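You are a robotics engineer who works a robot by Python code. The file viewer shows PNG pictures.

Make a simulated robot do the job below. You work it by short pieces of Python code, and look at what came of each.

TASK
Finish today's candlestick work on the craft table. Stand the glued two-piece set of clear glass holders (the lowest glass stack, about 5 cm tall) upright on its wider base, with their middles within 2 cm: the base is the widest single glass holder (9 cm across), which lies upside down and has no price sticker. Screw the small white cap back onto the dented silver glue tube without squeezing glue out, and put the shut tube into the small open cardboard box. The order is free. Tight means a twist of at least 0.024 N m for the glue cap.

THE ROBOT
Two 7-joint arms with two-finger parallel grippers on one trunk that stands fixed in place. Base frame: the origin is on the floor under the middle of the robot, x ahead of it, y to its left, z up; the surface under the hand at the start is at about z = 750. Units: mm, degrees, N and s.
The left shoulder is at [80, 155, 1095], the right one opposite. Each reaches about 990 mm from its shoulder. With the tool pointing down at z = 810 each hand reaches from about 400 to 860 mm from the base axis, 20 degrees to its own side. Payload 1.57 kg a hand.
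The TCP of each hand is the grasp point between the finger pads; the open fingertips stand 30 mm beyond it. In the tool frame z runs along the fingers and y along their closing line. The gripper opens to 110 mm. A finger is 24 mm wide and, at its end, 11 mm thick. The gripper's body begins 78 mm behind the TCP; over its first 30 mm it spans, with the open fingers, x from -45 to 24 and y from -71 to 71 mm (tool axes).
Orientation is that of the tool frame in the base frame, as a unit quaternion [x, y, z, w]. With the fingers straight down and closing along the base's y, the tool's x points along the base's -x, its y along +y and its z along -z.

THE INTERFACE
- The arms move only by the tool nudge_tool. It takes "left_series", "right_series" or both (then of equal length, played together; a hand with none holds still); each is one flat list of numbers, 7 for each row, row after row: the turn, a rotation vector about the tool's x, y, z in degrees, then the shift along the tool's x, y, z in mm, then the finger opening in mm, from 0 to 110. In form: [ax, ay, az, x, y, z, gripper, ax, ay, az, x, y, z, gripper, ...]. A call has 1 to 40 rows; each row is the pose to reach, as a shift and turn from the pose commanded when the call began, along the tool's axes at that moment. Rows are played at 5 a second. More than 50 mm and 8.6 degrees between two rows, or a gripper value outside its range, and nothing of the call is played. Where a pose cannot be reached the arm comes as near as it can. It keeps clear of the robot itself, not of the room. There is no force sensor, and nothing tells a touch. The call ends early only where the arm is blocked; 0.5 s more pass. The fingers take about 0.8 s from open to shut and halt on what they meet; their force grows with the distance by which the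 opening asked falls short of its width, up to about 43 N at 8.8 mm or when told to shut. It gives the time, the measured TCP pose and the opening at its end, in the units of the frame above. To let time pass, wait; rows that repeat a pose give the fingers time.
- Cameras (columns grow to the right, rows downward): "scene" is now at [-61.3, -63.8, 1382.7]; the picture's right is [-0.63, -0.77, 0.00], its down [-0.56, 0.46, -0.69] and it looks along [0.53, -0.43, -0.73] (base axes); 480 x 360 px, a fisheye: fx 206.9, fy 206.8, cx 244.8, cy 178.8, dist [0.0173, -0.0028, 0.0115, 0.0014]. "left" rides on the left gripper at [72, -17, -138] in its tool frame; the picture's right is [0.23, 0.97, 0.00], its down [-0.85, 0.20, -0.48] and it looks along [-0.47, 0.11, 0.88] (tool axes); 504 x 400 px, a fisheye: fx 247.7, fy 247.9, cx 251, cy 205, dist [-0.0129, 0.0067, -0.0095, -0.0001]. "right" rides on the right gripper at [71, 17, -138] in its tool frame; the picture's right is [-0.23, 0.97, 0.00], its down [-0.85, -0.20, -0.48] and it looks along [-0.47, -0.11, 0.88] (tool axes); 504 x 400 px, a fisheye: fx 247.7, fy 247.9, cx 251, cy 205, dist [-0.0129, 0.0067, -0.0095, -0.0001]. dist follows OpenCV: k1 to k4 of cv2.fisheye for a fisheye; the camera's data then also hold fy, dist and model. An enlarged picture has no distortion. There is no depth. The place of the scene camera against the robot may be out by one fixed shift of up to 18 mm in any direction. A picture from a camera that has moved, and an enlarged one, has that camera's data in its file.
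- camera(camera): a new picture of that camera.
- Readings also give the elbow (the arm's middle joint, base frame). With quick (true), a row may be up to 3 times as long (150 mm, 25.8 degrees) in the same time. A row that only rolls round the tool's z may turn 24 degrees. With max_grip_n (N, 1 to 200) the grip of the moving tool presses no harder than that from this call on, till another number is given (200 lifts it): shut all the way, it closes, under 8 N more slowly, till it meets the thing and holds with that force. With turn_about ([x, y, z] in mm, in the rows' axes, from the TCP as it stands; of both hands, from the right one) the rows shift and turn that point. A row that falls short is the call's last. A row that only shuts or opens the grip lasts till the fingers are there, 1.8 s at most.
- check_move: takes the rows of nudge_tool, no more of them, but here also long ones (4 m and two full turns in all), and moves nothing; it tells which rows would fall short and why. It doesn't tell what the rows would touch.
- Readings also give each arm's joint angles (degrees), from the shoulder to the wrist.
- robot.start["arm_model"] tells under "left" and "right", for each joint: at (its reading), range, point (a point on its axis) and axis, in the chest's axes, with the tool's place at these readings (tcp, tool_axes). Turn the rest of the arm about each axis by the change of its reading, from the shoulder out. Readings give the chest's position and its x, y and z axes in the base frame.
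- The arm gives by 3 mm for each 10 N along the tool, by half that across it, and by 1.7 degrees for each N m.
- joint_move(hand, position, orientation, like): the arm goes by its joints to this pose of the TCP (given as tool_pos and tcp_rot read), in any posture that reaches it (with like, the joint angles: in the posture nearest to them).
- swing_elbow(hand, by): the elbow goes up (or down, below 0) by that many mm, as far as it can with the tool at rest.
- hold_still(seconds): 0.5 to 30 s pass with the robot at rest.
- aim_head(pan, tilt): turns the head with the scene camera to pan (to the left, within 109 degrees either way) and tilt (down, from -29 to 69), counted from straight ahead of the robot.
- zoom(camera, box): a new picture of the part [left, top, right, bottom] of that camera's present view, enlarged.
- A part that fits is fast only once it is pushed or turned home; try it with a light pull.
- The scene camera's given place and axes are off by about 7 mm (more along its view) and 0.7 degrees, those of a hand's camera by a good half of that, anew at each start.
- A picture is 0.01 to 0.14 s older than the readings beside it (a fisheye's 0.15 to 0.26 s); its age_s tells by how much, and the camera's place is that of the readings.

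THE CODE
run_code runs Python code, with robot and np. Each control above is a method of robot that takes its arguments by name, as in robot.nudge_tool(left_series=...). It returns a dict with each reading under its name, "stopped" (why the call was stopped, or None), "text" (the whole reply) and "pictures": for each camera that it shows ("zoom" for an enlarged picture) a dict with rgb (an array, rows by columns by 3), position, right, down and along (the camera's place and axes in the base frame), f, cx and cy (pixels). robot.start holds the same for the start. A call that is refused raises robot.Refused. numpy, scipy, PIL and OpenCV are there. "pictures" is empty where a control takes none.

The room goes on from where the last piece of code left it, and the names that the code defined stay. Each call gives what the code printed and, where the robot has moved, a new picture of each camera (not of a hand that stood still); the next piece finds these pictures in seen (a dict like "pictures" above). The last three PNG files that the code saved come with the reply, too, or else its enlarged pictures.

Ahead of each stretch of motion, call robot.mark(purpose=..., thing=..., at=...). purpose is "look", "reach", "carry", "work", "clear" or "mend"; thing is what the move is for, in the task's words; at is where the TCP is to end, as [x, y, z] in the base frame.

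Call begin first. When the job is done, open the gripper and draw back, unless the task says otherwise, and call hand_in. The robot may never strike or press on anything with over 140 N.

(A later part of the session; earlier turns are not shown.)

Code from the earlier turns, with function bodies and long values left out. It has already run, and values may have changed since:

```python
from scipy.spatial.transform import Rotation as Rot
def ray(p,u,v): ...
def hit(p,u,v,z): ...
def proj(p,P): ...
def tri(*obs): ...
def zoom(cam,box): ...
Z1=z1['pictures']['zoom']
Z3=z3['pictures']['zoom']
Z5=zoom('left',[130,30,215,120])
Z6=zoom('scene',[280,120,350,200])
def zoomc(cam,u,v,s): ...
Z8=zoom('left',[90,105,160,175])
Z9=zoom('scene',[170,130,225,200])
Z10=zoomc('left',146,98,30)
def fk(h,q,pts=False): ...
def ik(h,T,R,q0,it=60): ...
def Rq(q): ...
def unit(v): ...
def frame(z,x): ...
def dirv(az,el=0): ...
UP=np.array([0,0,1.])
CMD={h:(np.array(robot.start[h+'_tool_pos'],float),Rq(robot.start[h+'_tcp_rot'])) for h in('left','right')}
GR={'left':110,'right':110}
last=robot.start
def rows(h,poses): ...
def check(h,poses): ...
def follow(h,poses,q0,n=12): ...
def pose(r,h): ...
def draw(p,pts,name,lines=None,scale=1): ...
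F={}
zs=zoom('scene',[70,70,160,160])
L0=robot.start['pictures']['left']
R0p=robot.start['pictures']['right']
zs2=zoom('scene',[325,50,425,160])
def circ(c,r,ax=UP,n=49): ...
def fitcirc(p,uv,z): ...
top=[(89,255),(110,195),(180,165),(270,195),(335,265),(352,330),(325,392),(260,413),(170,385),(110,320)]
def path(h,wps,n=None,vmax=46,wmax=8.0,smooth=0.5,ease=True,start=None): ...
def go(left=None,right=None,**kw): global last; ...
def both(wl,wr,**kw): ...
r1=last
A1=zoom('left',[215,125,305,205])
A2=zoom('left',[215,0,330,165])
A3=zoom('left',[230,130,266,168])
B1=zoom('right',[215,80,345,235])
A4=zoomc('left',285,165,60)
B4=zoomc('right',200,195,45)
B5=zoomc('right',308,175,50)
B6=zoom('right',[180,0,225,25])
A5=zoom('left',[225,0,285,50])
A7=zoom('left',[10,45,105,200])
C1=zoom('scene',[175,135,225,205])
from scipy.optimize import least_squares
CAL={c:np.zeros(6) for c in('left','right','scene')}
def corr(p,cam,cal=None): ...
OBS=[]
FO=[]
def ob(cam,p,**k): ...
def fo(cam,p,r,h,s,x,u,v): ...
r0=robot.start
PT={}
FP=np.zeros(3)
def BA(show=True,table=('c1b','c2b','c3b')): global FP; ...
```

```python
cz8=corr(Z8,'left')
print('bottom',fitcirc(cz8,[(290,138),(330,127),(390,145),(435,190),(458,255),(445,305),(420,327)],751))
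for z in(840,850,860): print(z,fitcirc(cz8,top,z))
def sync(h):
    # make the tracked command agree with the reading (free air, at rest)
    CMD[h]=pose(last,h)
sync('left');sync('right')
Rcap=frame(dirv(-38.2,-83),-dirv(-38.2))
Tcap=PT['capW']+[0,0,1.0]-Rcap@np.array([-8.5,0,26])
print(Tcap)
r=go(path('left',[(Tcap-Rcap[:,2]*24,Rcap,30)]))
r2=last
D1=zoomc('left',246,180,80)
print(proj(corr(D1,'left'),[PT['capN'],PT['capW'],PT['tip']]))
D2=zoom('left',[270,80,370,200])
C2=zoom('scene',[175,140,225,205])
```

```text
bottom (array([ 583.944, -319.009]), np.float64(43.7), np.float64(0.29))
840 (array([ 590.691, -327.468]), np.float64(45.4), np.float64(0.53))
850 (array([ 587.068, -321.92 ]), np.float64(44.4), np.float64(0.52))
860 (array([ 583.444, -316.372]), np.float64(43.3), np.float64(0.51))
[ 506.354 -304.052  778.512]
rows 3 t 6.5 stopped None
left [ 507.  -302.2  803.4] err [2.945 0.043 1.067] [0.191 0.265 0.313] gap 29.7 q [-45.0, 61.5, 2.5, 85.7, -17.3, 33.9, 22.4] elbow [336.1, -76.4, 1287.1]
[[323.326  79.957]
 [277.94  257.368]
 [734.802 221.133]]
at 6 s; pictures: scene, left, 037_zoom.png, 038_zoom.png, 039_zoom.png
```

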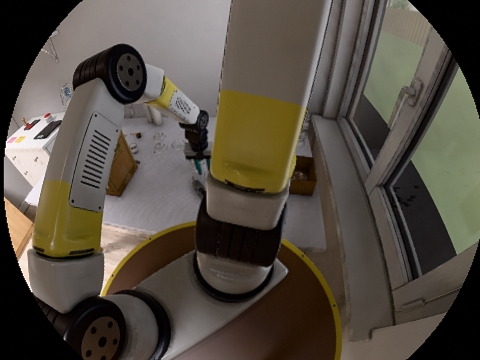

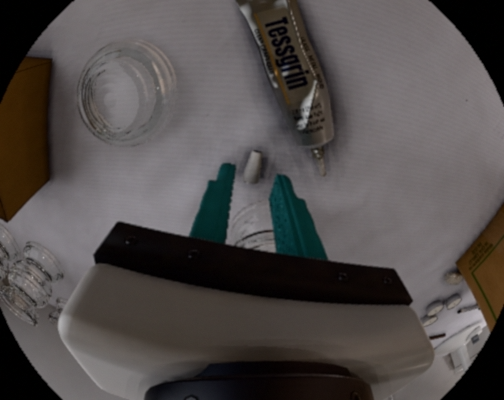

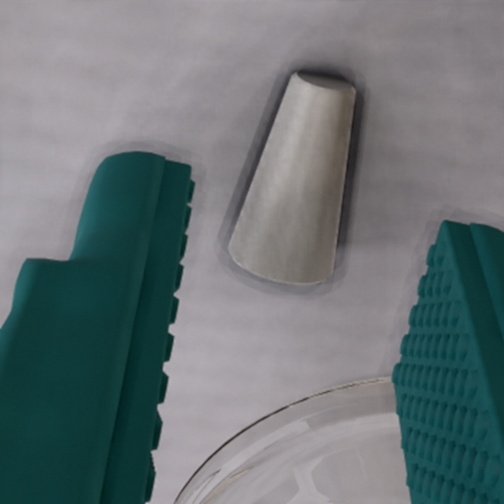

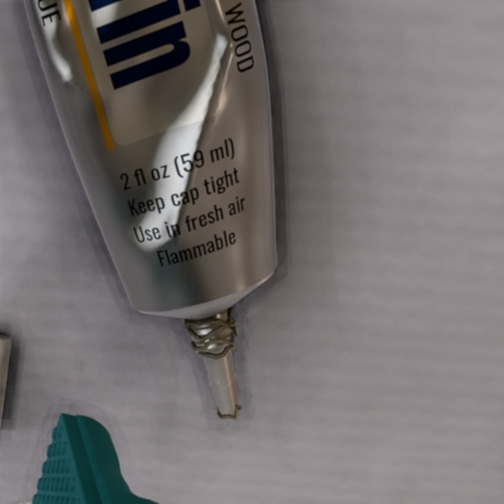

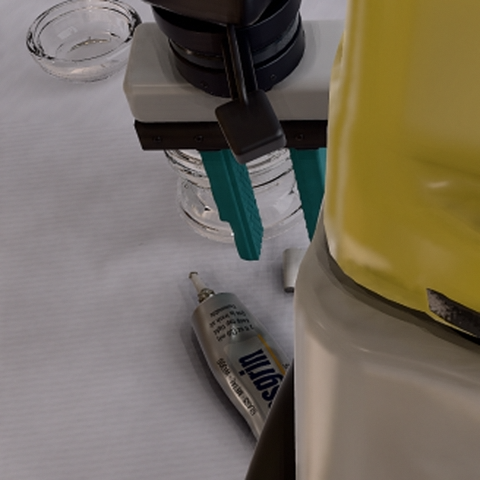

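```python
ob('left',D1,capN=(325,81),capW=(281,261)); ob('left',D2,tip=(228,413),stripe2=(111,149),flam=(158,258)); ob('left',A2,stripe2=(233,366),flam=(254,411)); ob('left',Z5,stripe2=(268,339))
ob('scene',C2,tip=(193,274))
fo('left',D1,r2,'left',1,12,444,221);fo('left',D1,r2,'left',-1,12,190,165);fo('left',D1,r2,'left',1,-12,395,368);fo('scene',C2,r2,'left',1,12,258,260)
BA()
T,R=pose(last,'left')
cD=corr(D1,'left')
for z in (751,753,755):
    w=hit(cD,281,261,z); n=hit(cD,325,81,z-3.0)
    print(z,R.T@(w-T),R.T@(n-T),np.linalg.norm(hit(cD,229,250,z)-hit(cD,334,272,z)),np.linalg.norm(hit(cD,294,73,z-3)-hit(cD,356,89,z-3)))
for rr in (r0,r1,r2): print(fk('left',rr['left_joint angles'])[0]-rr['left_tool_pos'])
```

```text
left [-2.051  0.213 -5.189 -0.25  -0.188  0.388] [0.516 0.578 0.965 0.155 0.152 0.127]
right [-2.409  1.887 -1.848 -0.292 -0.074  0.249] [0.543 0.594 1.089 0.164 0.154 0.126]
scene [-9.588  3.6    8.795 -0.449 -0.256  0.024] [5.387 4.006 1.776 0.286 0.354 0.164]
fp [-1.159  0.718  0.1  ] table 748.8903326374806 1.8225351050158805 cost 56.6060590588082
c1 [ 319.7 -419.7  828.6] [0.7 0.9 1.6]
c1b [ 320.  -419.3  748.8] [0.8 0.9 1.8]
c2 [ 412.7 -521.4  828.8] [0.8 1.3 1.8]
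c2b [ 412.8 -520.4  748.9] [1.1 1.8 1.9]
c3 [ 159.1 -567.8  829.9] [0.9 1.  2. ]
c3b [ 157.9 -569.2  748.9] [1.4 1.4 1.9]
c4 [ 253.  -669.   829.1] [1.  1.3 2.1]
capN [ 495.2 -294.8  751.7] [0.8 0.6 2. ]
capW [ 515.5 -310.7  754.7] [1.  0.7 2. ]
flam [ 484.4 -256.1  776.6] [2.8 0.5 7.7]
stripe [ 395.9 -251.1  752.9] [0.6 0.5 1.9]
stripe2 [ 466.5 -257.4  760.9] [1.  0.5 3.4]
tailL [ 373.4 -258.   747.9] [0.7 0.5 1.8]
tailR [ 377.8 -215.3  748.1] [0.7 0.6 2.1]
tip [ 529.1 -252.5  765.1] [0.9 0.5 1.5]
big [(1, ('left', 'tailR'), array([-1.5,  1.5])), (44, ('left', 'stripe2'), array([ 1.5, -3.6])), (46, 'finger', array([ 0.3, -2.4])), (47, 'finger', array([-0.9, -3.4])), (48, 'finger', array([-0.1, -2. ])), (49, 'finger', array([-1.6, -0.8])), (50, 'finger', array([-1.6, -0.7])), (51, 'finger', array([-0.3,  2. ])), (59, 'finger', array([0.6, 2.7])), (60, 'finger', array([3.3, 4. ])), (61, 'finger', array([1.2, 2.7]))]
751 [-7.987 -0.928 53.692] [18.616 -0.941 53.6  ] 15.208161976311324 8.552225700808258
753 [-7.1   -1.122 51.575] [19.207 -1.132 51.517] 15.0446539355498 8.461737167969234
755 [-6.214 -1.317 49.458] [19.797 -1.324 49.435] 14.88114589478832 8.371248635130103
[-1.076  1.592  1.298]
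[-0.351  2.635  3.531]
[-2.112  1.947  2.361]
at 6 s; pictures: none, as the robot has not moved
```

```python
T,R=pose(r0,'right'); cs=corr(zs2,'scene')
Ls=[np.array([T+R@np.array(c) for c in[(24,y,-78),(-45,y,-78),(-45,y,-108),(24,y,-108),(24,y,-78)]]) for y in(0,)]
Ls.append(np.array([T+R@np.array(c) for c in[(12,66,-60),(12,66,30),(-12,66,30),(-12,66,-60)]]))
draw(cs,[],'s3.png',Ls,scale=2)
```

```text
at 6 s; pictures: s3.png
```

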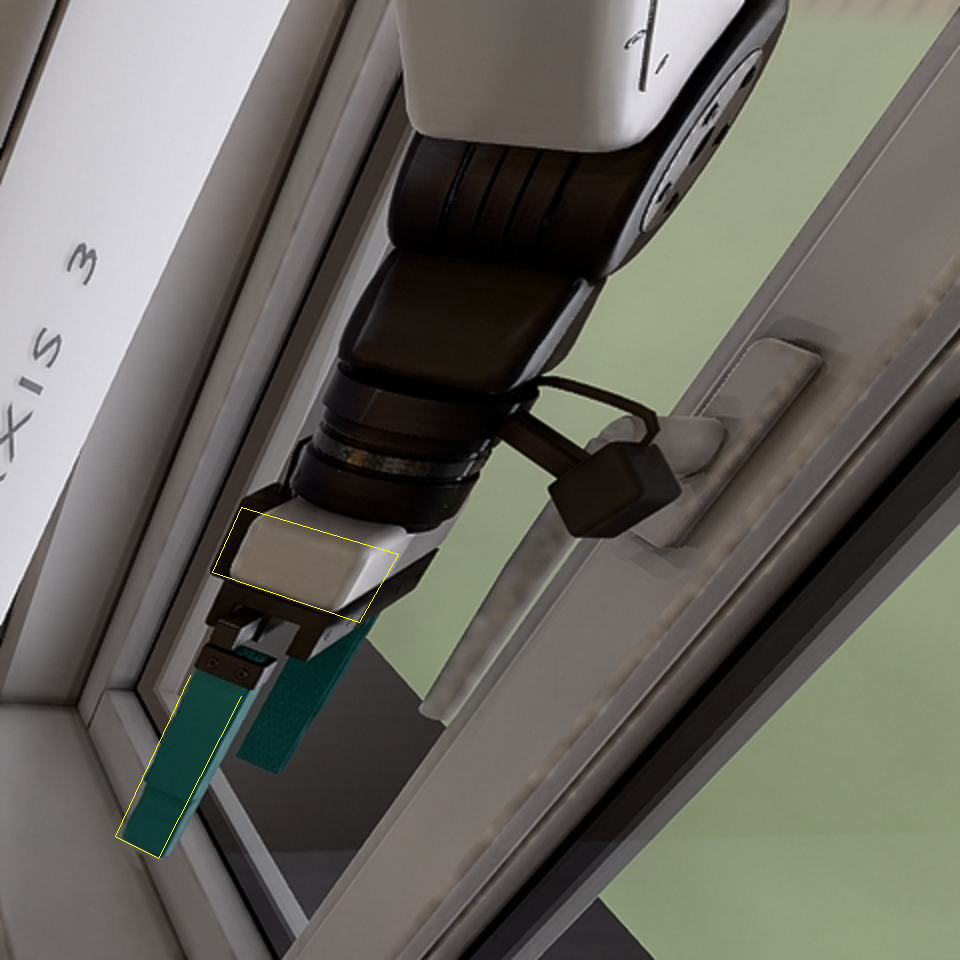

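```python
T,R=CMD['left']
Wc=T+R@np.array([-6.4,-1.3,49.8])
Rn=R@Rot.from_rotvec([0,-1,0],degrees=True).as_matrix()
print(R[:,2],Rn[:,2])
Tn=Wc-Rn@np.array([-8.5,0,25.9])
r3=go(path('left',[(Tn,Rn,26)],n=3))
E1=zoomc('left',255,200,80)
C3=zoom('scene',[175,145,225,205])
T,R=pose(last,'left'); cE=corr(E1,'left')
print(proj(cE,[PT['capN'],PT['capW'],PT['tip']]))
```

```text
[ 0.096 -0.075 -0.993] [ 0.109 -0.086 -0.99 ]
rows 3 t 7.5 stopped None
left [ 504.5 -303.5  782.3] err [0.935 0.012 4.15 ] [0.189 0.291 0.165] gap 26.8 q [-45.6, 63.5, 1.6, 86.1, -17.8, 30.4, 23.3] elbow [339.4, -82.8, 1277.5]
[[285.384  24.061]
 [235.847 216.696]
 [747.399 182.865]]
at 8 s; pictures: scene, left, 042_zoom.png, 043_zoom.png
```

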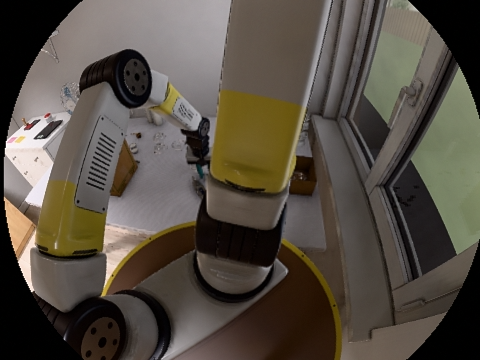

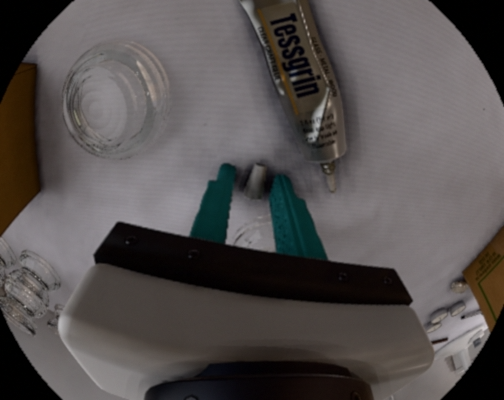

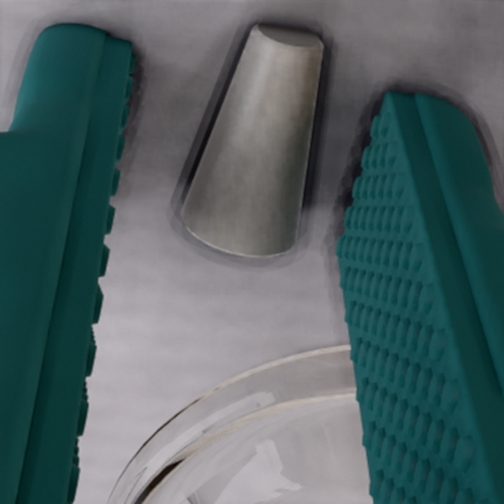

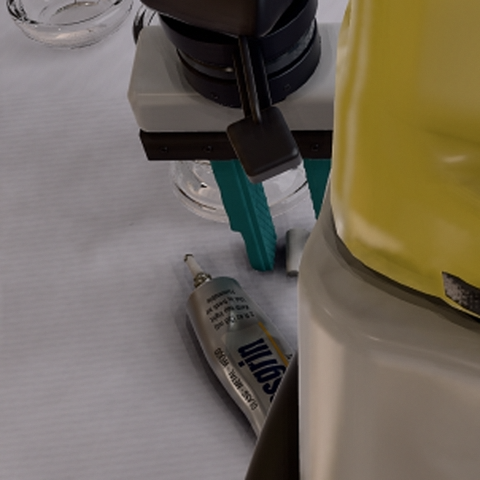

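```python
T,R=pose(last,'left')
print('corner A',T+R@np.array([12,0,30]))
for z in (756,758,760):
    w=hit(cE,240,226,z); n=hit(cE,287,37,z-3.1)
    print(z,w,R.T@(w-T),R.T@(n-T),np.linalg.norm(hit(cE,181,215,z)-hit(cE,298,240,z)))
print(tri((corr(D1,'left'),281,261),(cE,240,226),(corr(A3,'left'),236,342)))
print([hit(cE,u,v,753) for u,v in[(350,345),(220,380),(112,495)]])
for z in(753,): print([np.linalg.norm(hit(cE,u,v,z)[:2]-[584,-319]) for u,v in[(350,345),(220,380),(112,495)]],[np.linalg.norm(hit(corr(D1,'left'),u,v,z)[:2]-[584,-319]) for u,v in[(390,376),(280,402),(175,502)]])
print(fk('left',last['left_joint angles'])[0]-T)
```

```text
corner A [ 498.27  -298.648  750.969]
756 [ 516.189 -310.438  756.   ] [-9.858  1.751 27.86 ] [15.493  1.526 27.581] 15.010386522669528
758 [ 514.974 -309.825  758.   ] [-8.802  1.485 25.701] [16.213  1.268 25.467] 14.819748285636102
760 [ 513.76  -309.211  760.   ] [-7.745  1.219 23.541] [16.934  1.01  23.352] 14.629110048602623
(array([ 510.932, -308.219,  764.427]), [0.2, 0.4, 0.5])
[array([ 541.539, -306.094,  753.   ]), array([ 539.939, -324.65 ,  753.   ]), array([ 553.204, -348.429,  753.   ])]
[np.float64(44.37936813165888), np.float64(44.42161131015891), np.float64(42.596611556746765)] [np.float64(45.583743910471846), np.float64(45.761781362091476), np.float64(43.52154914929121)]
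[-0.694  1.303  1.655]
at 8 s; pictures: none, as the robot has not moved
```

```python
T,R=CMD['left']
Tn=T+[0,0,3.4]+R@np.array([0,1.0,0])
r4=go([(Tn,R,26),(Tn,R,0)],max_grip_n=10)
E2=zoomc('left',255,200,80)
```

```text
rows 2 t 9.4 stopped None
left [ 504.4 -303.   783.9] err [ 0.216 -0.274  2.35 ] [0.151 0.183 0.168] gap 13.9 q [-45.7, 63.1, 1.6, 86.5, -17.8, 30.3, 23.3] elbow [338.2, -82.5, 1278.1]
at 9 s; pictures: scene, left, 046_zoom.png
```

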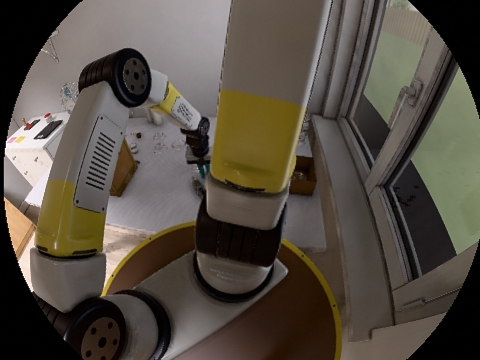

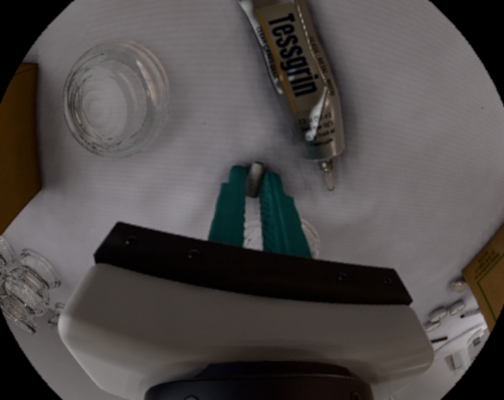

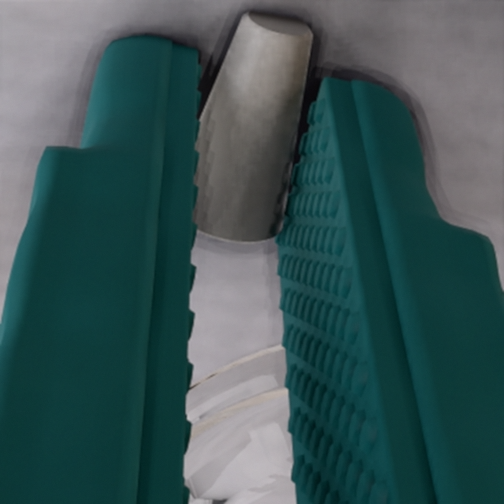

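```python
cA2=corr(A2,'left')
tail=(PT['tailL']+PT['tailR'])/2; tip=PT['tip']; ax=unit(tip-tail); print(tail,tip,ax,np.degrees(np.arcsin(ax[2])),np.degrees(np.arctan2(ax[1],ax[0])),np.linalg.norm(tip-tail))
side=unit(np.cross(UP,ax)); nrm=np.cross(ax,side)
def hitpl(p,u,v,P0,n):
    d=ray(p,u,v); o=np.array(p['position']); return o+d*((P0-o)@n)/(d@n)
for u,v in[(141,128),(160,190),(178,250),(190,300),(208,345),(228,390),(247,434),(249,74),(257,150),(264,210),(278,265),(297,325),(305,375),(306,415),(280,437),(285,455),(290,481)]:
    X=hitpl(cA2,u,v,tail,nrm)-tail; print((u,v),round(X@ax,1),round(X@side,1))
# plan
psi,phi=75,-85
N=np.array([560,-110,1060.])
Rup=frame(dirv(psi),UP); Tup=N-Rup@np.array([65,0,21])
Rpl=frame(dirv(phi),UP); Twait=N+[0,45,45]-Rpl@np.array([-8.5,0,24])
T,R=CMD['left']
Rm=frame(dirv(200,-70),dirv(200))
wl=[(T-R[:,2]*70,R,0),(np.array([520,-190,1000.]),Rm,0),(Twait,Rpl,0)]
print('direct');follow('left',[wl[0],wl[2]],last['left_joint angles']); check('left',[wl[0],wl[2]])
print(Rot.from_matrix(R.T@Rpl).magnitude()*57.3)
Rt=frame(-nrm,ax); Tt=tail+[0,0,3]+ax*88-Rt[:,2]*21
print(Tt)
wr=[(Tt-Rt[:,2]*110,Rt,62),(Tt,Rt,62),(Tt+[0,0,70],Rt,0),(Tup,Rup,0)]
follow('right',wr,last['right_joint angles']); check('right',wr)
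```

```text
[ 375.592 -236.657  748.018] [ 529.058 -252.53   765.122] [ 0.989 -0.102  0.11 ] 6.325929505604017 -5.905057918986173 155.2298964167142
(141, 128) 0.6 -22.1
(160, 190) 20.8 -21.9
(178, 250) 42.2 -21.7
(190, 300) 61.2 -22.9
(208, 345) 80.8 -20.9
(228, 390) 102.3 -17.9
(247, 434) 124.8 -14.9
(249, 74) 0.2 21.0
(257, 150) 21.9 18.1
(264, 210) 41.0 15.8
(278, 265) 61.2 16.6
(297, 325) 85.9 19.0
(305, 375) 107.3 17.8
(306, 415) 125.0 14.4
(280, 437) 131.3 0.1
(285, 455) 140.7 0.3
(290, 481) 154.6 -0.4
direct
[ 497. -297.  851.] [-46.  56.   3.  90. -17.  35.  23.] 0.0 elbow [ 321.  -60. 1323.]
[ 558.  -41. 1114.] [ 33.  39.  36. 116.  74.  63.  33.] 0.0 elbow [ 320.  329. 1356.]
every row is in reach
149.8053427517921
[ 460.29  -245.417  781.586]
[ 448. -244.  891.] [ -6.  22. -22. 136.   1.  15. 171.] 0.0 elbow [ 263. -205. 1442.]
[ 460. -245.  782.] [  5.  40. -13. 133.   4.  -0. 168.] 0.0 elbow [ 359. -230. 1365.]
[ 460. -245.  852.] [ -2.  29. -18. 134.   3.  10. 169.] 0.0 elbow [ 303. -212. 1416.]
[ 555. -130.  995.] [ 81.  99.  87. 113. -23.  44.  98.] 0.0 elbow [ 177. -517.  972.]
right hand would fall short: row 1, 2, 3, 4 (row 1: the arm would meet the other arm; short by 93.0 mm and 19.0 degrees; no clear posture reaches the last pose from here; it does with the tool turned by [0.0, 0.0, 30.0] degrees about the base axes)
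at 9 s; pictures: scene
```

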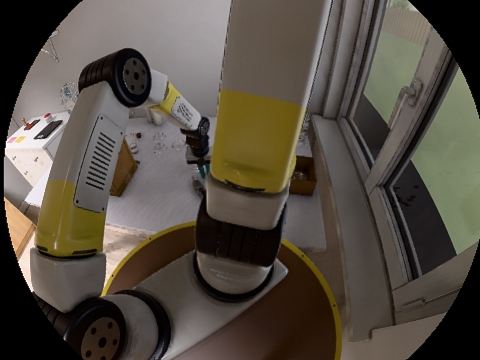

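```python
Tt=tail+[0,0,3]+ax*92-Rt[:,2]*21
T,R=CMD['left']
pl=path('left',[(T-R[:,2]*75,R,0),(Twait,Rpl,0)])
pr=path('right',[(Tt-Rt[:,2]*95+[-30,-30,70],frame(-UP,dirv(5)),66),(Tt-Rt[:,2]*95,Rt,66)])
pr=[(CMD['right'][0],CMD['right'][1],70)]*(len(pl)-len(pr))+pr
c=robot.check_move(left_series=rows('left',pl),right_series=rows('right',pr)); print(c['text'])
if 'every row' in c['text']:
    robot.mark(purpose='carry',thing='small white cap (right hand reaches for the glue tube)',at=[float(v) for v in Twait])
    r5=go(pl,pr,max_grip_n=10)
    G1=zoomc('left',255,200,80)
    G2=zoom('right',[180,90,330,260])
```

```text
every row is in reach
rows 22 t 15.3 stopped None
left [ 556.2  -41.7 1115.4] err [-1.708 -0.609  1.9  ] [0.164 0.179 0.333] gap 13.9 q [31.7, 37.1, 33.5, 116.9, 75.5, 64.9, 33.1] elbow [312.0, 320.7, 1363.5]
right [ 453.2 -243.4  876.5] err [-0.633  1.349  0.051] [-0.027  0.241  0.39 ] gap 67.1 q [-3.4, 23.9, -18.9, 135.2, -1.8, 13.7, 173.4] elbow [271.9, -210.8, 1434.0]
at 15 s; pictures: scene, right, left, 053_zoom.png, 054_zoom.png
```

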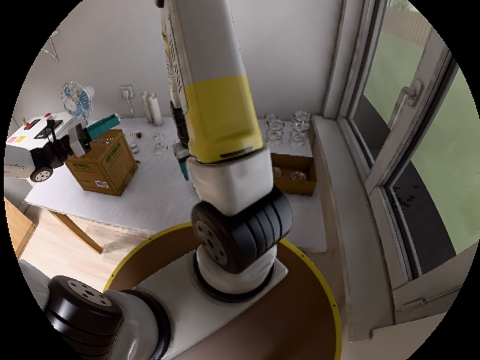

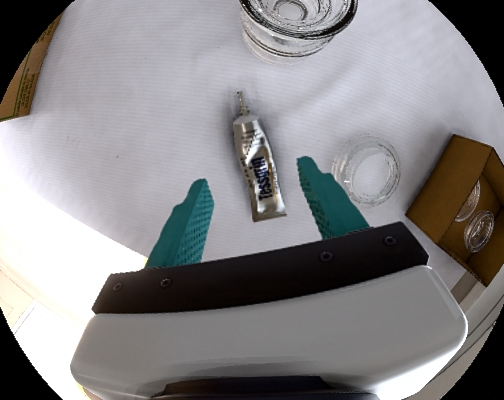

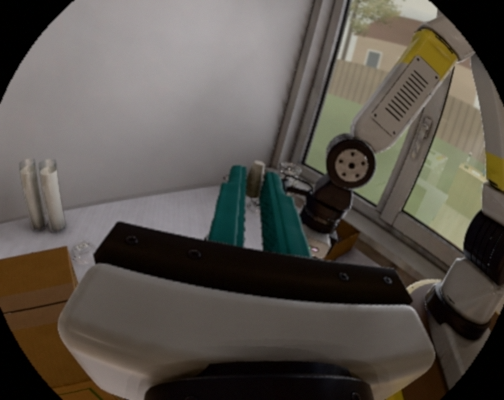

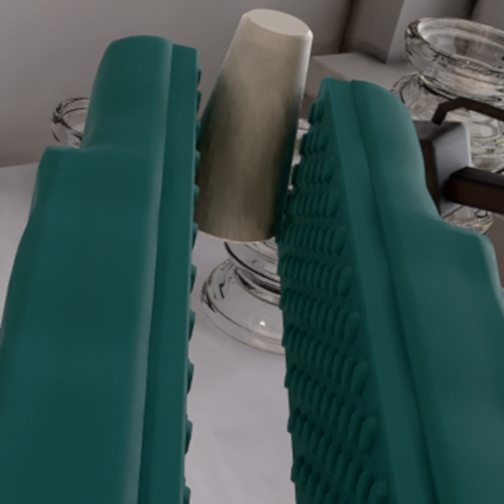

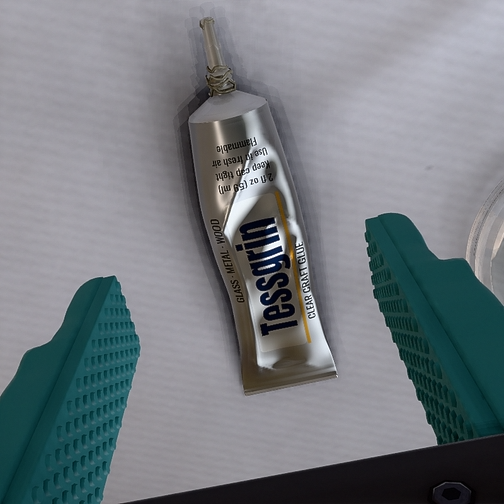

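```python
MO={}
for h,prs in dict(left=[(L0,r0),(A1,r1),(D1,r2),(E1,r3),(E2,r4),(G1,r5)],right=[(R0p,r0),(B1,r1),(G2,r5)]).items():
    ps=[];Ms=[]
    for p,r in prs:
        T,R=pose(r,h); ps.append(R.T@(p['position']-T)); Ms.append(R.T@np.c_[p['right'],p['down'],p['along']])
    MO[h]=(np.mean(ps,0),Rot.from_matrix(np.array(Ms)).mean().as_matrix()); print(h,MO[h][0],np.std(ps,0))
def tpose(p,h):
    M=Rot.from_matrix(np.c_[p['right'],p['down'],p['along']]).as_matrix(); R=M@MO[h][1].T; return np.array(p['position'])-R@MO[h][0],R
FO[:]=[(c,p,tpose(p,c) if c!='scene' else TR,g,s,x,u,v) for c,p,TR,g,s,x,u,v in FO]
def fo(cam,p,r,h,s,x,u,v): FO.append((cam,p,tpose(p,h) if cam==h else pose(r,h),r[h+'_finger_gap'],s,x,u,v))
G3=zoom('right',[222,85,270,133])
ob('right',G2,tailR=(245,393),tailL=(337,376),tip=(207,21),stripe=(308,342),stripe2=(277,192),flam=(256,142))
ob('left',E1,capW=(240,226),capN=(287,37))
fo('left',G1,r5,'left',1,12,326,77);fo('left',G1,r5,'left',-1,12,196,48);fo('left',E1,r3,'left',1,12,388,91);fo('left',E1,r3,'left',-1,12,132,42);fo('left',E1,r3,'left',1,-12,337,245)
OBS[:]=[o for o in OBS if not(o[2]=='stripe2' and o[1] is Z5)]
import inspect
def BA(show=True,table=('c1b','c2b','c3b'),tz=751,sv=.8):
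    global FP
    names=sorted({o[2] for o in OBS}); cams=['left','right','scene']
    views=sorted({(o[0],)+tuple(np.round(o[1]['position'],1)) for o in OBS if o[0]!='scene'}); vi={v:i for i,v in enumerate(views)}
    X0=[PT[n] if n in PT else tri(*[(corr(p,c),u,v) for c,p,m,u,v in OBS if m==n])[0] for n in names]
    x0=np.r_[np.concatenate([CAL[c] for c in cams]),FP,750,np.zeros(6*len(views)),np.ravel(X0)]; k0=22+6*len(views)
    def res(x):
        cal={c:x[6*i:6*i+6] for i,c in enumerate(cams)}; fp=x[18:21]; V=x[22:k0].reshape(-1,6); X=dict(zip(names,x[k0:].reshape(-1,3))); out=[]
        for c,p,n,u,v in OBS:
            dv=V[vi[(c,)+tuple(np.round(p['position'],1))]] if c!='scene' else 0
            out+=list((proj(corr(p,c,cal[c]+dv),X[n])-[u,v])/(1.0+p['f']/1500))
        for c,p,(T,R),g,s,xx,u,v in FO:
            out+=list((proj(corr(p,c,cal[c]),T+R@np.array([xx+np.sign(xx)*fp[0],s*(g/2+fp[1]),30+fp[2]]))-[u,v])/((1.0+p['f']/1500)*(1.3 if xx>0 and c!='scene' else 2.5)))
        for c in cams: out+=list(cal[c]/(np.array([2.5]*3+[.3]*3) if c!='scene' else np.array([10]*3+[.5]*3)))
        out+=list((fp-[0,0.5,0])/[.8,.6,.4]); out+=list((V/([sv]*3+[.12]*3)).ravel())
        out+=[(X[n][2]-x[21])/0.7 for n in table]+[(x[21]-tz)/1.0,(X['capW'][2]-x[21]-7.4)/.4,(X['capN'][2]-x[21]-4.2)/.4]
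        return np.array(out)
    s=least_squares(res,x0,loss='soft_l1',f_scale=2); x=s.x; sd=np.sqrt(np.diag(np.linalg.inv(s.jac.T@s.jac)))
    for i,c in enumerate(cams): CAL[c]=x[6*i:6*i+6]; print(c,CAL[c],sd[6*i:6*i+6])
    FP=x[18:21]; print('fp',FP,'table',x[21],sd[21],'cost',s.cost)
    for i,n in enumerate(names):
        PT[n]=x[k0+3*i:k0+3*i+3]
        if show: print(n,np.round(PT[n],1),np.round(sd[k0+3*i:k0+3*i+3],1))
    for v,i in vi.items(): print(v[0],np.array(v[1:]),x[22+6*i:28+6*i])
    rr=res(x)[:2*(len(OBS)+len(FO))].reshape(-1,2)
    print('big',[(i,(OBS[i][0],OBS[i][2]) if i<len(OBS) else 'finger',np.round(e,1)) for i,e in enumerate(rr) if np.abs(e).max()>1.5])
BA()
T,R=tpose(G2,'right'); cG=corr(G2,'right')
for n in('tip','tailL','tailR'): print(n,R.T@(PT[n]-T),proj(cG,PT[n]))
```

```text
left [  71.6    -16.504 -138.474] [0.51  0.86  0.742]
right [  71.447   17.146 -137.338] [1.051 0.361 1.149]
left [-1.753  0.079 -6.784 -0.294 -0.118  0.306] [0.589 0.643 0.976 0.182 0.172 0.129]
right [-2.317  0.753 -3.41  -0.328 -0.132  0.096] [0.654 0.676 1.02  0.184 0.18  0.14 ]
scene [-7.383  5.905  7.515 -0.265 -0.406  0.098] [5.656 4.232 2.027 0.299 0.371 0.169]
fp [-1.053  1.201  0.068] table 750.5227663410947 0.8643477216882018 cost 40.0215718591178
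c1 [ 319.6 -418.6  831. ] [0.8 0.9 1.5]
c1b [ 319.7 -418.5  750.5] [0.8 0.9 1.1]
c2 [ 412.5 -519.8  831.3] [0.8 1.3 1.7]
c2b [ 412.6 -519.7  750.5] [1.1 1.6 1.1]
c3 [ 158.4 -567.9  829.6] [1.1 1.1 2. ]
c3b [ 156.9 -568.9  750.5] [1.5 1.5 1.1]
c4 [ 252.9 -669.3  828.7] [1.2 1.5 2.2]
capN [ 494.2 -293.9  754.7] [0.6 0.5 0.9]
capW [ 514.3 -309.4  757.9] [0.7 0.6 0.9]
flam [ 484.3 -255.3  776.9] [0.7 0.5 1.7]
stripe [ 395.2 -250.4  754.9] [0.6 0.5 1.6]
stripe2 [ 463.9 -256.8  770.3] [0.6 0.5 2. ]
tailL [ 372.7 -257.4  750. ] [0.7 0.6 1.5]
tailR [ 377.1 -214.7  749.9] [0.7 0.6 1.7]
tip [ 527.6 -251.6  768.2] [0.7 0.5 1.3]
left [ 415.5 -248.  1003.2] [ 0.69   0.443 -1.145 -0.025 -0.02   0.008]
left [ 424.  -261.6  909.1] [-0.226 -0.679 -0.267  0.042 -0.02   0.003]
left [ 427.2 -261.   932.6] [-0.159  0.129  0.006 -0.014  0.005 -0.005]
left [ 437.   -86.3 1265.4] [-0.325 -0.516  0.529  0.01   0.015  0.031]
right [  18.6 -581.7 1225.7] [-0.105  0.042  0.041  0.002 -0.015 -0.004]
right [ 347.8 -417.2 1198. ] [ 0.306  0.49   0.283 -0.112  0.035  0.037]
right [ 506.2 -266.1 1021.2] [-0.686 -0.486 -0.479  0.052 -0.054 -0.032]
big [(1, ('left', 'tailR'), array([-1. ,  1.5])), (58, 'finger', array([0.5, 1.9])), (72, 'finger', array([-4.1, -0.9])), (73, 'finger', array([ 3.9, -1.5]))]
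tip [ 64.45    0.516 116.338] [203.723  17.038]
tailL [-90.183  21.235 118.235] [334.95  374.423]
tailR [-89.958 -21.686 118.305] [242.856 392.262]
at 15 s; pictures: 056_zoom.png
```

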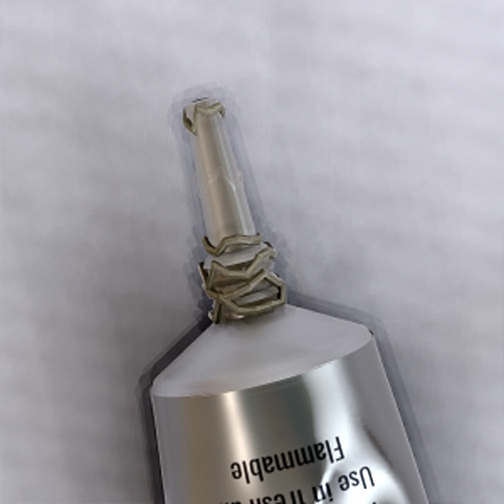

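```python
for n,p,r in[('r1',A1,r1),('r2',D1,r2),('r3',E1,r3),('r4',E2,r4),('r5',G1,r5)]:
    T,R=tpose(p,'left'); print(n,T,r['left_tool_pos'],fk('left',r['left_joint angles'])[0],'A',(T+R@np.array([12,0,30]))[2])
print('cmd',np.array(r2['left_tool_pos'])-[2.945,0.043,1.067],np.array(r3['left_tool_pos'])-[0.935,0.012,4.15],np.array(r4['left_tool_pos'])-[.216,-.274,2.35],CMD['left'][0])
T,R=tpose(G2,'right'); print(T,CMD['right'][0],Rot.from_matrix(R@CMD['right'][1].T).as_rotvec(degrees=True))
T,R=tpose(G1,'left'); print(T,CMD['left'][0],Rot.from_matrix(R@CMD['left'][1].T).as_rotvec(degrees=True))
BA(tz=749.5)
```

```text
r1 [ 494.992 -289.183  874.518] [494.4, -289.7, 874.9] [ 494.049 -287.065  878.431] A 843.2735654152098
r2 [ 506.088 -301.7    803.394] [507.0, -302.2, 803.4] [ 504.888 -300.253  805.761] A 772.1988518173777
r3 [ 504.758 -303.62   781.481] [504.5, -303.5, 782.3] [ 503.806 -302.197  783.955] A 750.1445613272521
r4 [ 504.363 -303.497  783.306] [504.4, -303.0, 783.9] [ 502.622 -302.183  786.55 ] A 751.9469623882749
r5 [ 557.285  -40.324 1115.27 ] [556.2, -41.7, 1115.4] [ 554.361  -41.154 1118.718] A 1127.1844304789952
cmd [ 504.055 -302.243  802.333] [ 503.565 -303.512  778.15 ] [ 504.184 -302.726  781.55 ] [ 557.908  -41.091 1113.5  ]
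[ 451.596 -243.658  877.064] [ 453.833 -244.749  876.449] [-0.013  0.257  0.349]
[ 557.285  -40.324 1115.27 ] [ 557.908  -41.091 1113.5  ] [0.143 0.23  0.225]
left [-1.795 -0.019 -6.516 -0.304 -0.105  0.319] [0.587 0.643 0.966 0.182 0.171 0.129]
right [-2.277  0.762 -3.164 -0.305 -0.145  0.1  ] [0.656 0.675 1.015 0.183 0.181 0.14 ]
scene [-7.466  5.837  7.507 -0.293 -0.401  0.113] [5.65  4.246 2.03  0.3   0.37  0.169]
fp [-1.05   1.174  0.132] table 749.4737053577253 0.8402917951964483 cost 39.65255956199563
c1 [ 319.7 -418.7  830.3] [0.8 0.9 1.5]
c1b [ 319.7 -418.7  749.5] [0.9 0.9 1. ]
c2 [ 412.6 -520.1  830.6] [0.8 1.3 1.7]
c2b [ 412.7 -520.2  749.5] [1.1 1.6 1.1]
c3 [ 158.3 -568.   829. ] [1.1 1.1 2. ]
c3b [ 156.9 -569.1  749.5] [1.5 1.5 1.1]
c4 [ 252.9 -669.6  828.2] [1.2 1.5 2.2]
capN [ 494.5 -294.   753.7] [0.6 0.5 0.9]
capW [ 514.7 -309.5  756.8] [0.7 0.6 0.9]
flam [ 484.5 -255.3  776.3] [0.7 0.5 1.8]
stripe [ 395.3 -250.4  754.4] [0.6 0.5 1.6]
stripe2 [ 464.  -256.8  769.7] [0.6 0.5 2. ]
tailL [ 372.8 -257.4  749.4] [0.7 0.6 1.5]
tailR [ 377.2 -214.7  749.3] [0.7 0.6 1.7]
tip [ 527.8 -251.6  767.6] [0.7 0.5 1.3]
left [ 415.5 -248.  1003.2] [ 0.697  0.364 -1.016 -0.023 -0.014  0.015]
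left [ 424.  -261.6  909.1] [-0.211 -0.802 -0.262  0.05  -0.019  0.003]
left [ 427.2 -261.   932.6] [-0.144  0.068  0.032 -0.008  0.005 -0.003]
left [ 437.   -86.3 1265.4] [-0.309 -0.445  0.48   0.004  0.013  0.025]
right [  18.6 -581.7 1225.7] [-0.159  0.015  0.043  0.007 -0.026 -0.006]
right [ 347.8 -417.2 1198. ] [ 0.373  0.498  0.33  -0.119  0.045  0.043]
right [ 506.2 -266.1 1021.2] [-0.71  -0.619 -0.495  0.066 -0.057 -0.033]
big [(58, 'finger', array([0.4, 1.9])), (72, 'finger', array([-4.1, -0.9])), (73, 'finger', array([ 4. , -1.5]))]
at 15 s; pictures: none, as the robot has not moved
```

```python
T,R=CMD['right']
Tg=T+R@np.array([0,1.3,94.2])
pr=path('right',[(Tg,R,56)],n=5)
c=check('right',pr)
if 'every row' in c['text']:
    robot.mark(purpose='reach',thing='dented silver glue tube',at=[float(v) for v in Tg])
    r6=go(None,pr+[(Tg,R,56),(Tg,R,0)],max_grip_n=5)
    H1=zoom('right',[180,70,330,260]); H2=zoom('right',[205,70,275,140])
    print(tpose(H1,'right')[0])
```

```text
every row is in reach
rows 7 t 19.4 stopped None
right [ 463.5 -246.4  781.6] err [-0.523  0.71  -1.222] [-0.021  0.126  0.161] gap 37.2 q [4.6, 39.4, -12.7, 132.3, 5.9, 0.4, 165.5] elbow [357.4, -229.8, 1366.9]
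[ 463.786 -245.921  783.194]
at 19 s; pictures: scene, right, 059_zoom.png, 060_zoom.png
```

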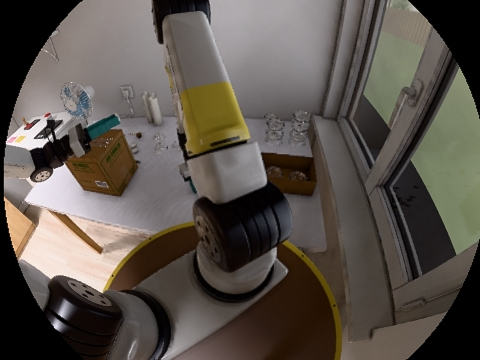

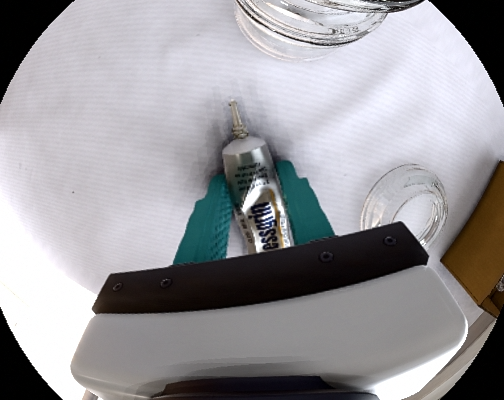

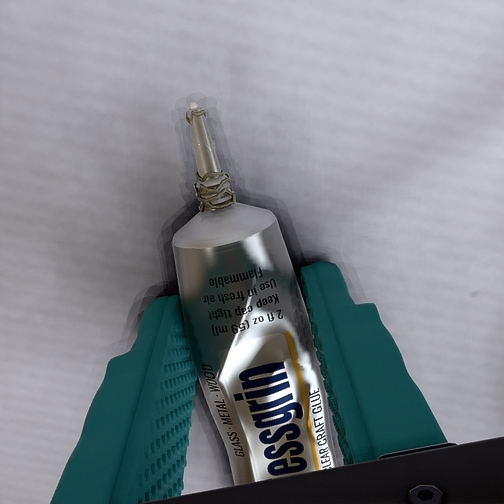

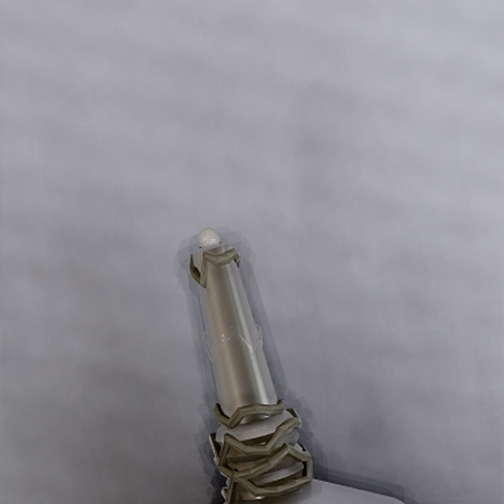

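```python
H3=zoom('right',[222,90,246,114])
print(H3['f'],H2['f'],r6['text'])
```

```text
1880.2 1446.3 time_s: 19.4
left_tool_pos: [556.2, -41.6, 1115.4]
left_tcp_rot: [0.522, -0.477, 0.521, 0.477]
left_finger_gap: 13.9
left_joint angles: [31.8, 37.1, 33.5, 116.9, 75.5, 64.9, 33.1]
left_elbow: [314.6, 319.1, 1368.1]
right_tool_pos: [463.5, -246.4, 781.6]
right_tcp_rot: [0.997, -0.05, 0.054, 0.003]
right_finger_gap: 37.2
right_joint angles: [4.6, 39.4, -12.7, 132.3, 5.9, 0.4, 165.5]
right_elbow: [357.4, -229.8, 1366.9]
right joints allow a turn about the tool's z of: [160.0, -360.0]
chest position: [83.1, 0.2, 1093.8]
chest axes: [[1.0, 0.0, -0.0033], [0.0, 1.0, -0.0001], [0.0033, 0.0001, 1.0]]
head pan, tilt: [-39.3, 46.6]
at 19 s; pictures: 062_zoom.png
```

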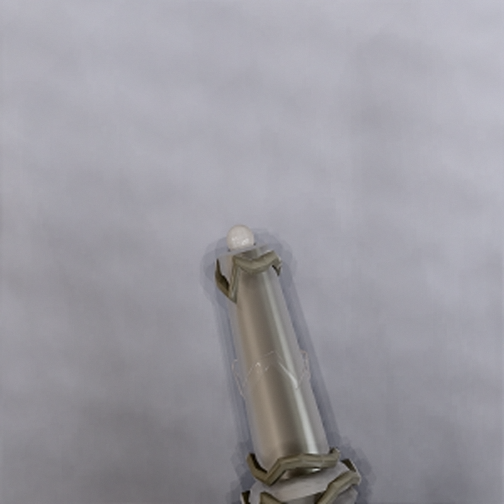

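```python
T,R=CMD['right']
robot.mark(purpose='carry',thing='dented silver glue tube',at=[float(v) for v in Tup])
r7=go(None,path('right',[(T+[0,8,90],R,0)],n=4),max_grip_n=3)
H4=zoom('right',[180,70,330,260]); H5=zoom('right',[222,90,246,114])
```

```text
rows 4 t 20.7 stopped None
right [ 464.4 -238.7  872.9] err [0.377 0.41  0.078] [0.094 0.121 0.168] gap 37.6 q [-14.1, 27.3, -30.5, 133.7, 21.3, 14.9, 152.4] elbow [287.1, -175.3, 1429.0]
at 21 s; pictures: scene, right, left, 064_zoom.png, 065_zoom.png
```

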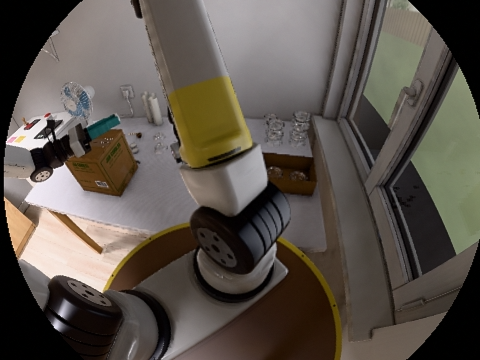

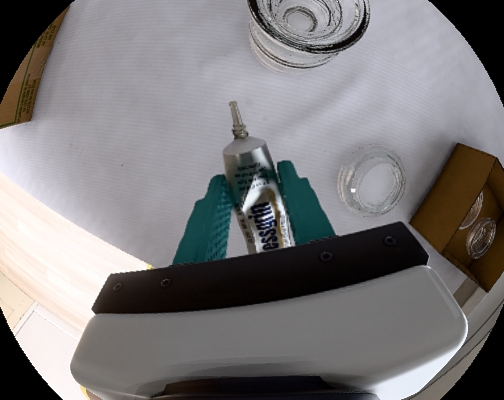

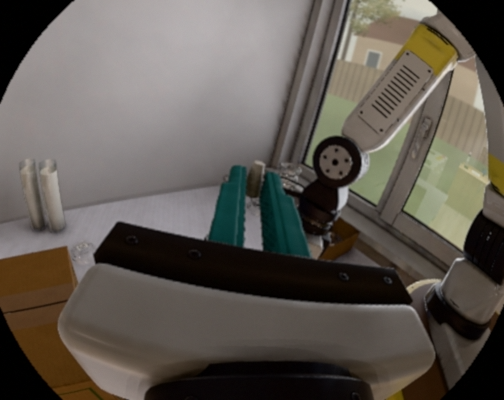

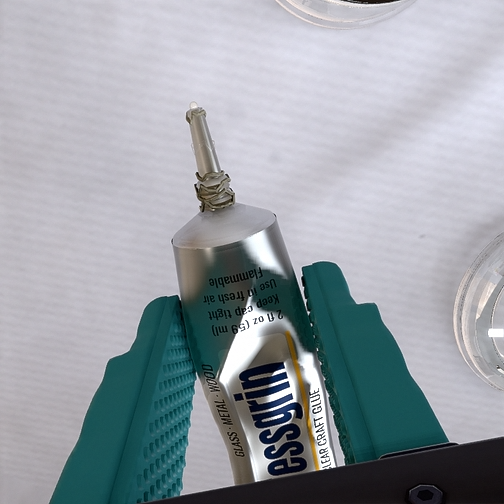

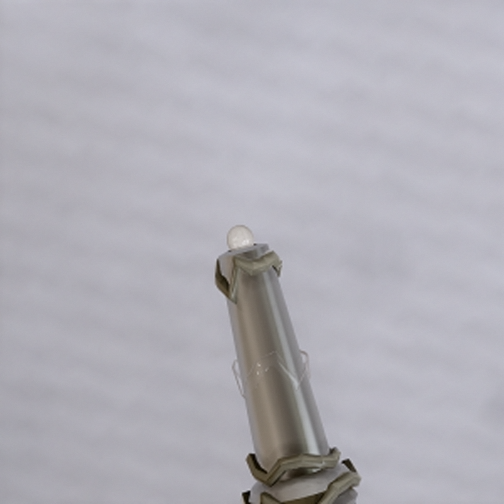

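```python
def ikfix(h,r):
    # model error at the present posture
    T,R=fk(h,r[h+'_joint angles']); return CMD[h][0]-T, CMD[h][1]@R.T
def jpath(h,q0,q1,T1,R1,n=40,lift=0):
    d0=CMD[h][0]-fk(h,q0)[0]; e0=Rot.from_matrix(CMD[h][1]@fk(h,q0)[1].T).as_rotvec(); out=[]
    for s in np.linspace(0,1,n+1)[1:]:
        T,R=fk(h,np.array(q0)+(np.array(q1)-q0)*s); out.append((T+d0*(1-s)+UP*lift*np.sin(np.pi*s),Rot.from_rotvec(e0*(1-s)).as_matrix()@R,GR[h]))
    out[-1]=(np.array(T1),R1,GR[h]); return out
q0=np.array(last['right_joint angles'])
Tup=N-Rup@np.array([65,0,22])
for seed in([0,25,0,115,80,90,30],[30,35,30,115,80,70,30],[15,30,15,115,80,70,30]):
    q1,e=ik('right',Tup,Rup,seed); print(np.round(q1),round(e,2),np.round(fk('right',q1,True)[2][3]))
W=jpath('right',q0,q1,Tup,Rup,n=10)
for T,R,g in W: print(np.round(T),'z',np.round(R[:,2],2),'x',np.round(R[:,0],2),'tail',np.round(T+R@[-90,0,22]),'cam',np.round(T+R@[72,17,-138]),'wrist',np.round(T-R[:,2]*243))
pr=path('right',jpath('right',q0,q1,Tup,Rup),smooth=0); print(len(pr)); check('right',pr); 
q=q0
for T,R,g in pr: q,e=ik('right',T,R,q)
print(q,e)
```

```text
[ 19.  47. -12. 113.  79.  94.  16.] 0.0 [ 373. -301. 1318.]
[ 42.  47.  17. 113.  68.  76.  22.] 0.0 [ 320. -393. 1299.]
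[ 33.  46.   5. 113.  73.  84.  19.] 0.0 [ 343. -355. 1312.]
[ 453. -223.  861.] z [ 0.02  0.09 -1.  ] x [1.   0.03 0.03] tail [ 363. -224.  837.] cam [ 522. -251.  999.] wrist [ 447. -246. 1103.]
[ 445. -204.  855.] z [-0.04  0.22 -0.97] x [ 0.99  0.17 -0.01] tail [ 356. -214.  834.] cam [ 525. -238.  985.] wrist [ 456. -257. 1092.]
[ 443. -182.  853.] z [-0.09  0.36 -0.93] x [0.95 0.3  0.03] tail [ 355. -201.  831.] cam [ 528. -225.  978.] wrist [ 463. -269. 1080.]
[ 446. -160.  858.] z [-0.1   0.5  -0.86] x [0.91 0.4  0.12] tail [ 362. -185.  828.] cam [ 532. -213.  977.] wrist [ 470. -281. 1067.]
[ 454. -139.  868.] z [-0.09  0.63 -0.77] x [0.85 0.46 0.28] tail [ 376. -167.  826.] cam [ 537. -204.  984.] wrist [ 476. -293. 1055.]
[ 468. -123.  884.] z [-0.05  0.76 -0.65] x [0.76 0.46 0.47] tail [ 399. -147.  827.] cam [ 541. -202.  997.] wrist [ 481. -306. 1042.]
[ 487. -112.  905.] z [ 0.01  0.86 -0.51] x [0.64 0.39 0.66] tail [ 429. -128.  834.] cam [ 545. -208. 1014.] wrist [ 485. -320. 1030.]
[ 508. -108.  932.] z [ 0.08  0.93 -0.35] x [0.47 0.28 0.84] tail [ 468. -113.  848.] cam [ 546. -221. 1034.] wrist [ 488. -335. 1018.]
[ 532. -115.  962.] z [ 0.17  0.97 -0.18] x [0.26 0.13 0.96] tail [ 512. -105.  872.] cam [ 543. -242. 1052.] wrist [ 490. -350. 1006.]
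[ 554. -131.  995.] z [0.26 0.97 0.  ] x [0. 0. 1.] tail [ 560. -110.  905.] cam [ 535. -269. 1067.] wrist [ 491. -366.  995.]
19
every row is in reach
[ 61.284  55.976  42.484 113.353  53.122  59.366  31.64 ] 0.000556568964484846
at 21 s; pictures: scene
```

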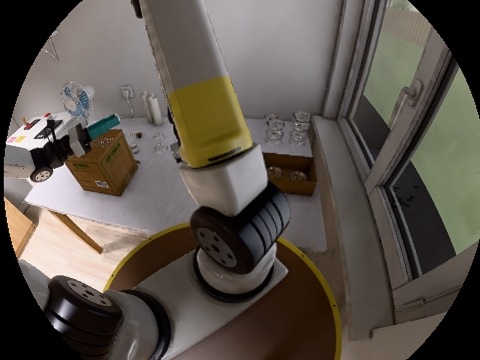

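```python
pr=path('right',jpath('right',q0,q1,Tup,Rup,lift=35),smooth=0)
c=check('right',pr)
if 'every row' in c['text']:
    r8=go(None,pr,max_grip_n=3)
    I1=zoom('right',[180,10,330,200]); I2=zoom('left',[200,150,320,260]); I3=zoom('scene',[85,105,155,185])
```

```text
every row is in reach
rows 19 t 25.6 stopped None
right [ 554.2 -129.3  993.5] err [-0.106  1.95  -1.5  ] [0.015 0.114 0.409] gap 37.6 q [50.2, 49.7, 27.6, 113.8, 62.8, 69.4, 24.5] elbow [299.7, -421.7, 1281.4]
at 26 s; pictures: scene, right, left, 071_zoom.png, 072_zoom.png, 073_zoom.png
```

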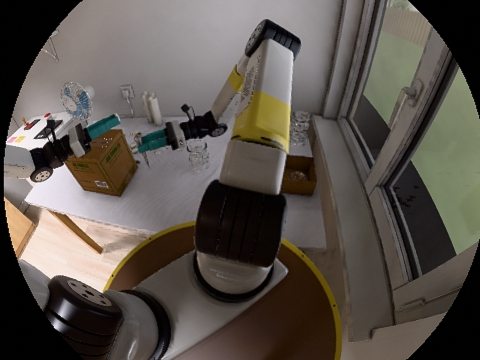

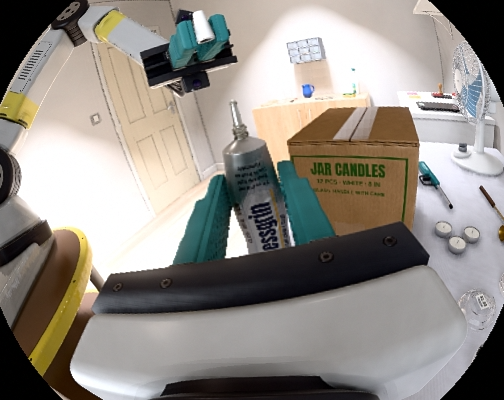

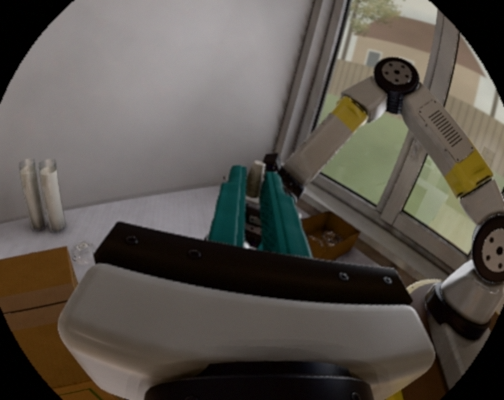

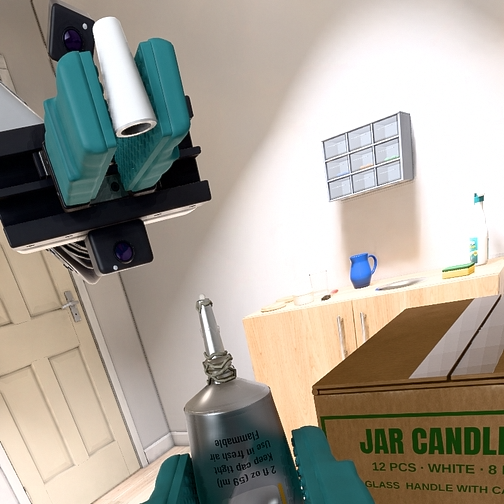

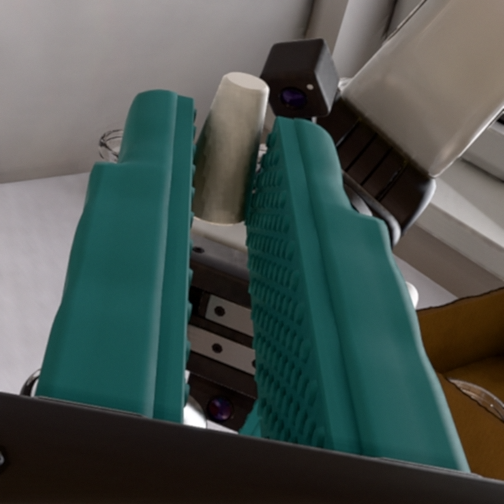

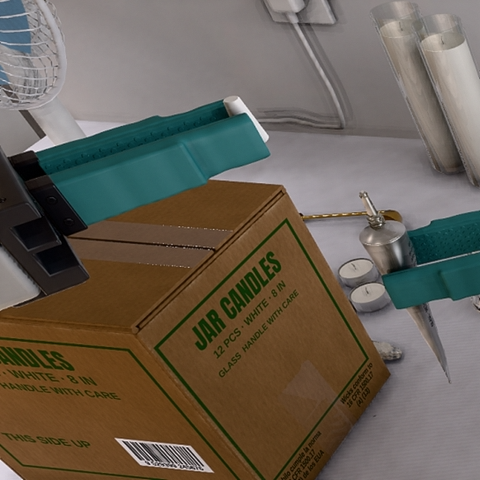

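```python
J1=zoom('right',[188,8,222,46]); J2=zoom('right',[215,92,275,165]); J3=zoom('scene',[108,110,146,150])
```

```text
at 26 s; pictures: 075_zoom.png, 076_zoom.png, 077_zoom.png
```

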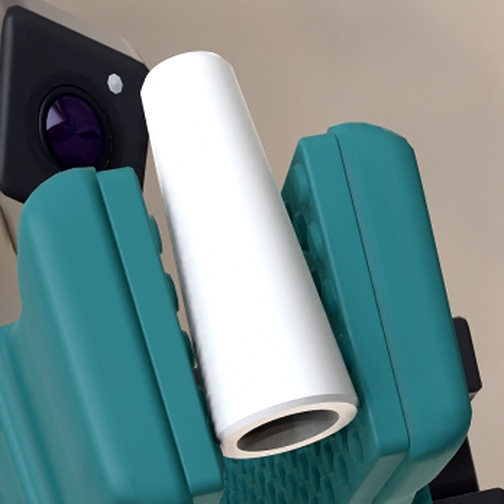

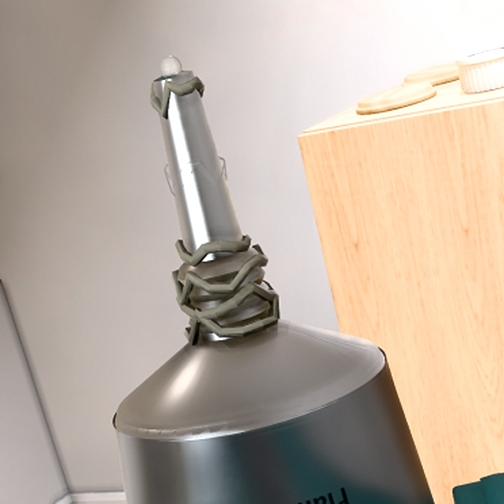

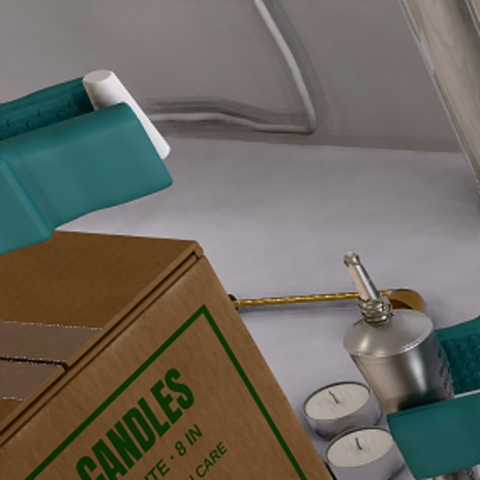

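```python
J4=zoom('scene',[125,130,163,175]); J5=zoom('left',[235,155,277,203]); J6=zoom('right',[222,90,246,114])
```

```text
at 26 s; pictures: 078_zoom.png, 079_zoom.png, 080_zoom.png
```

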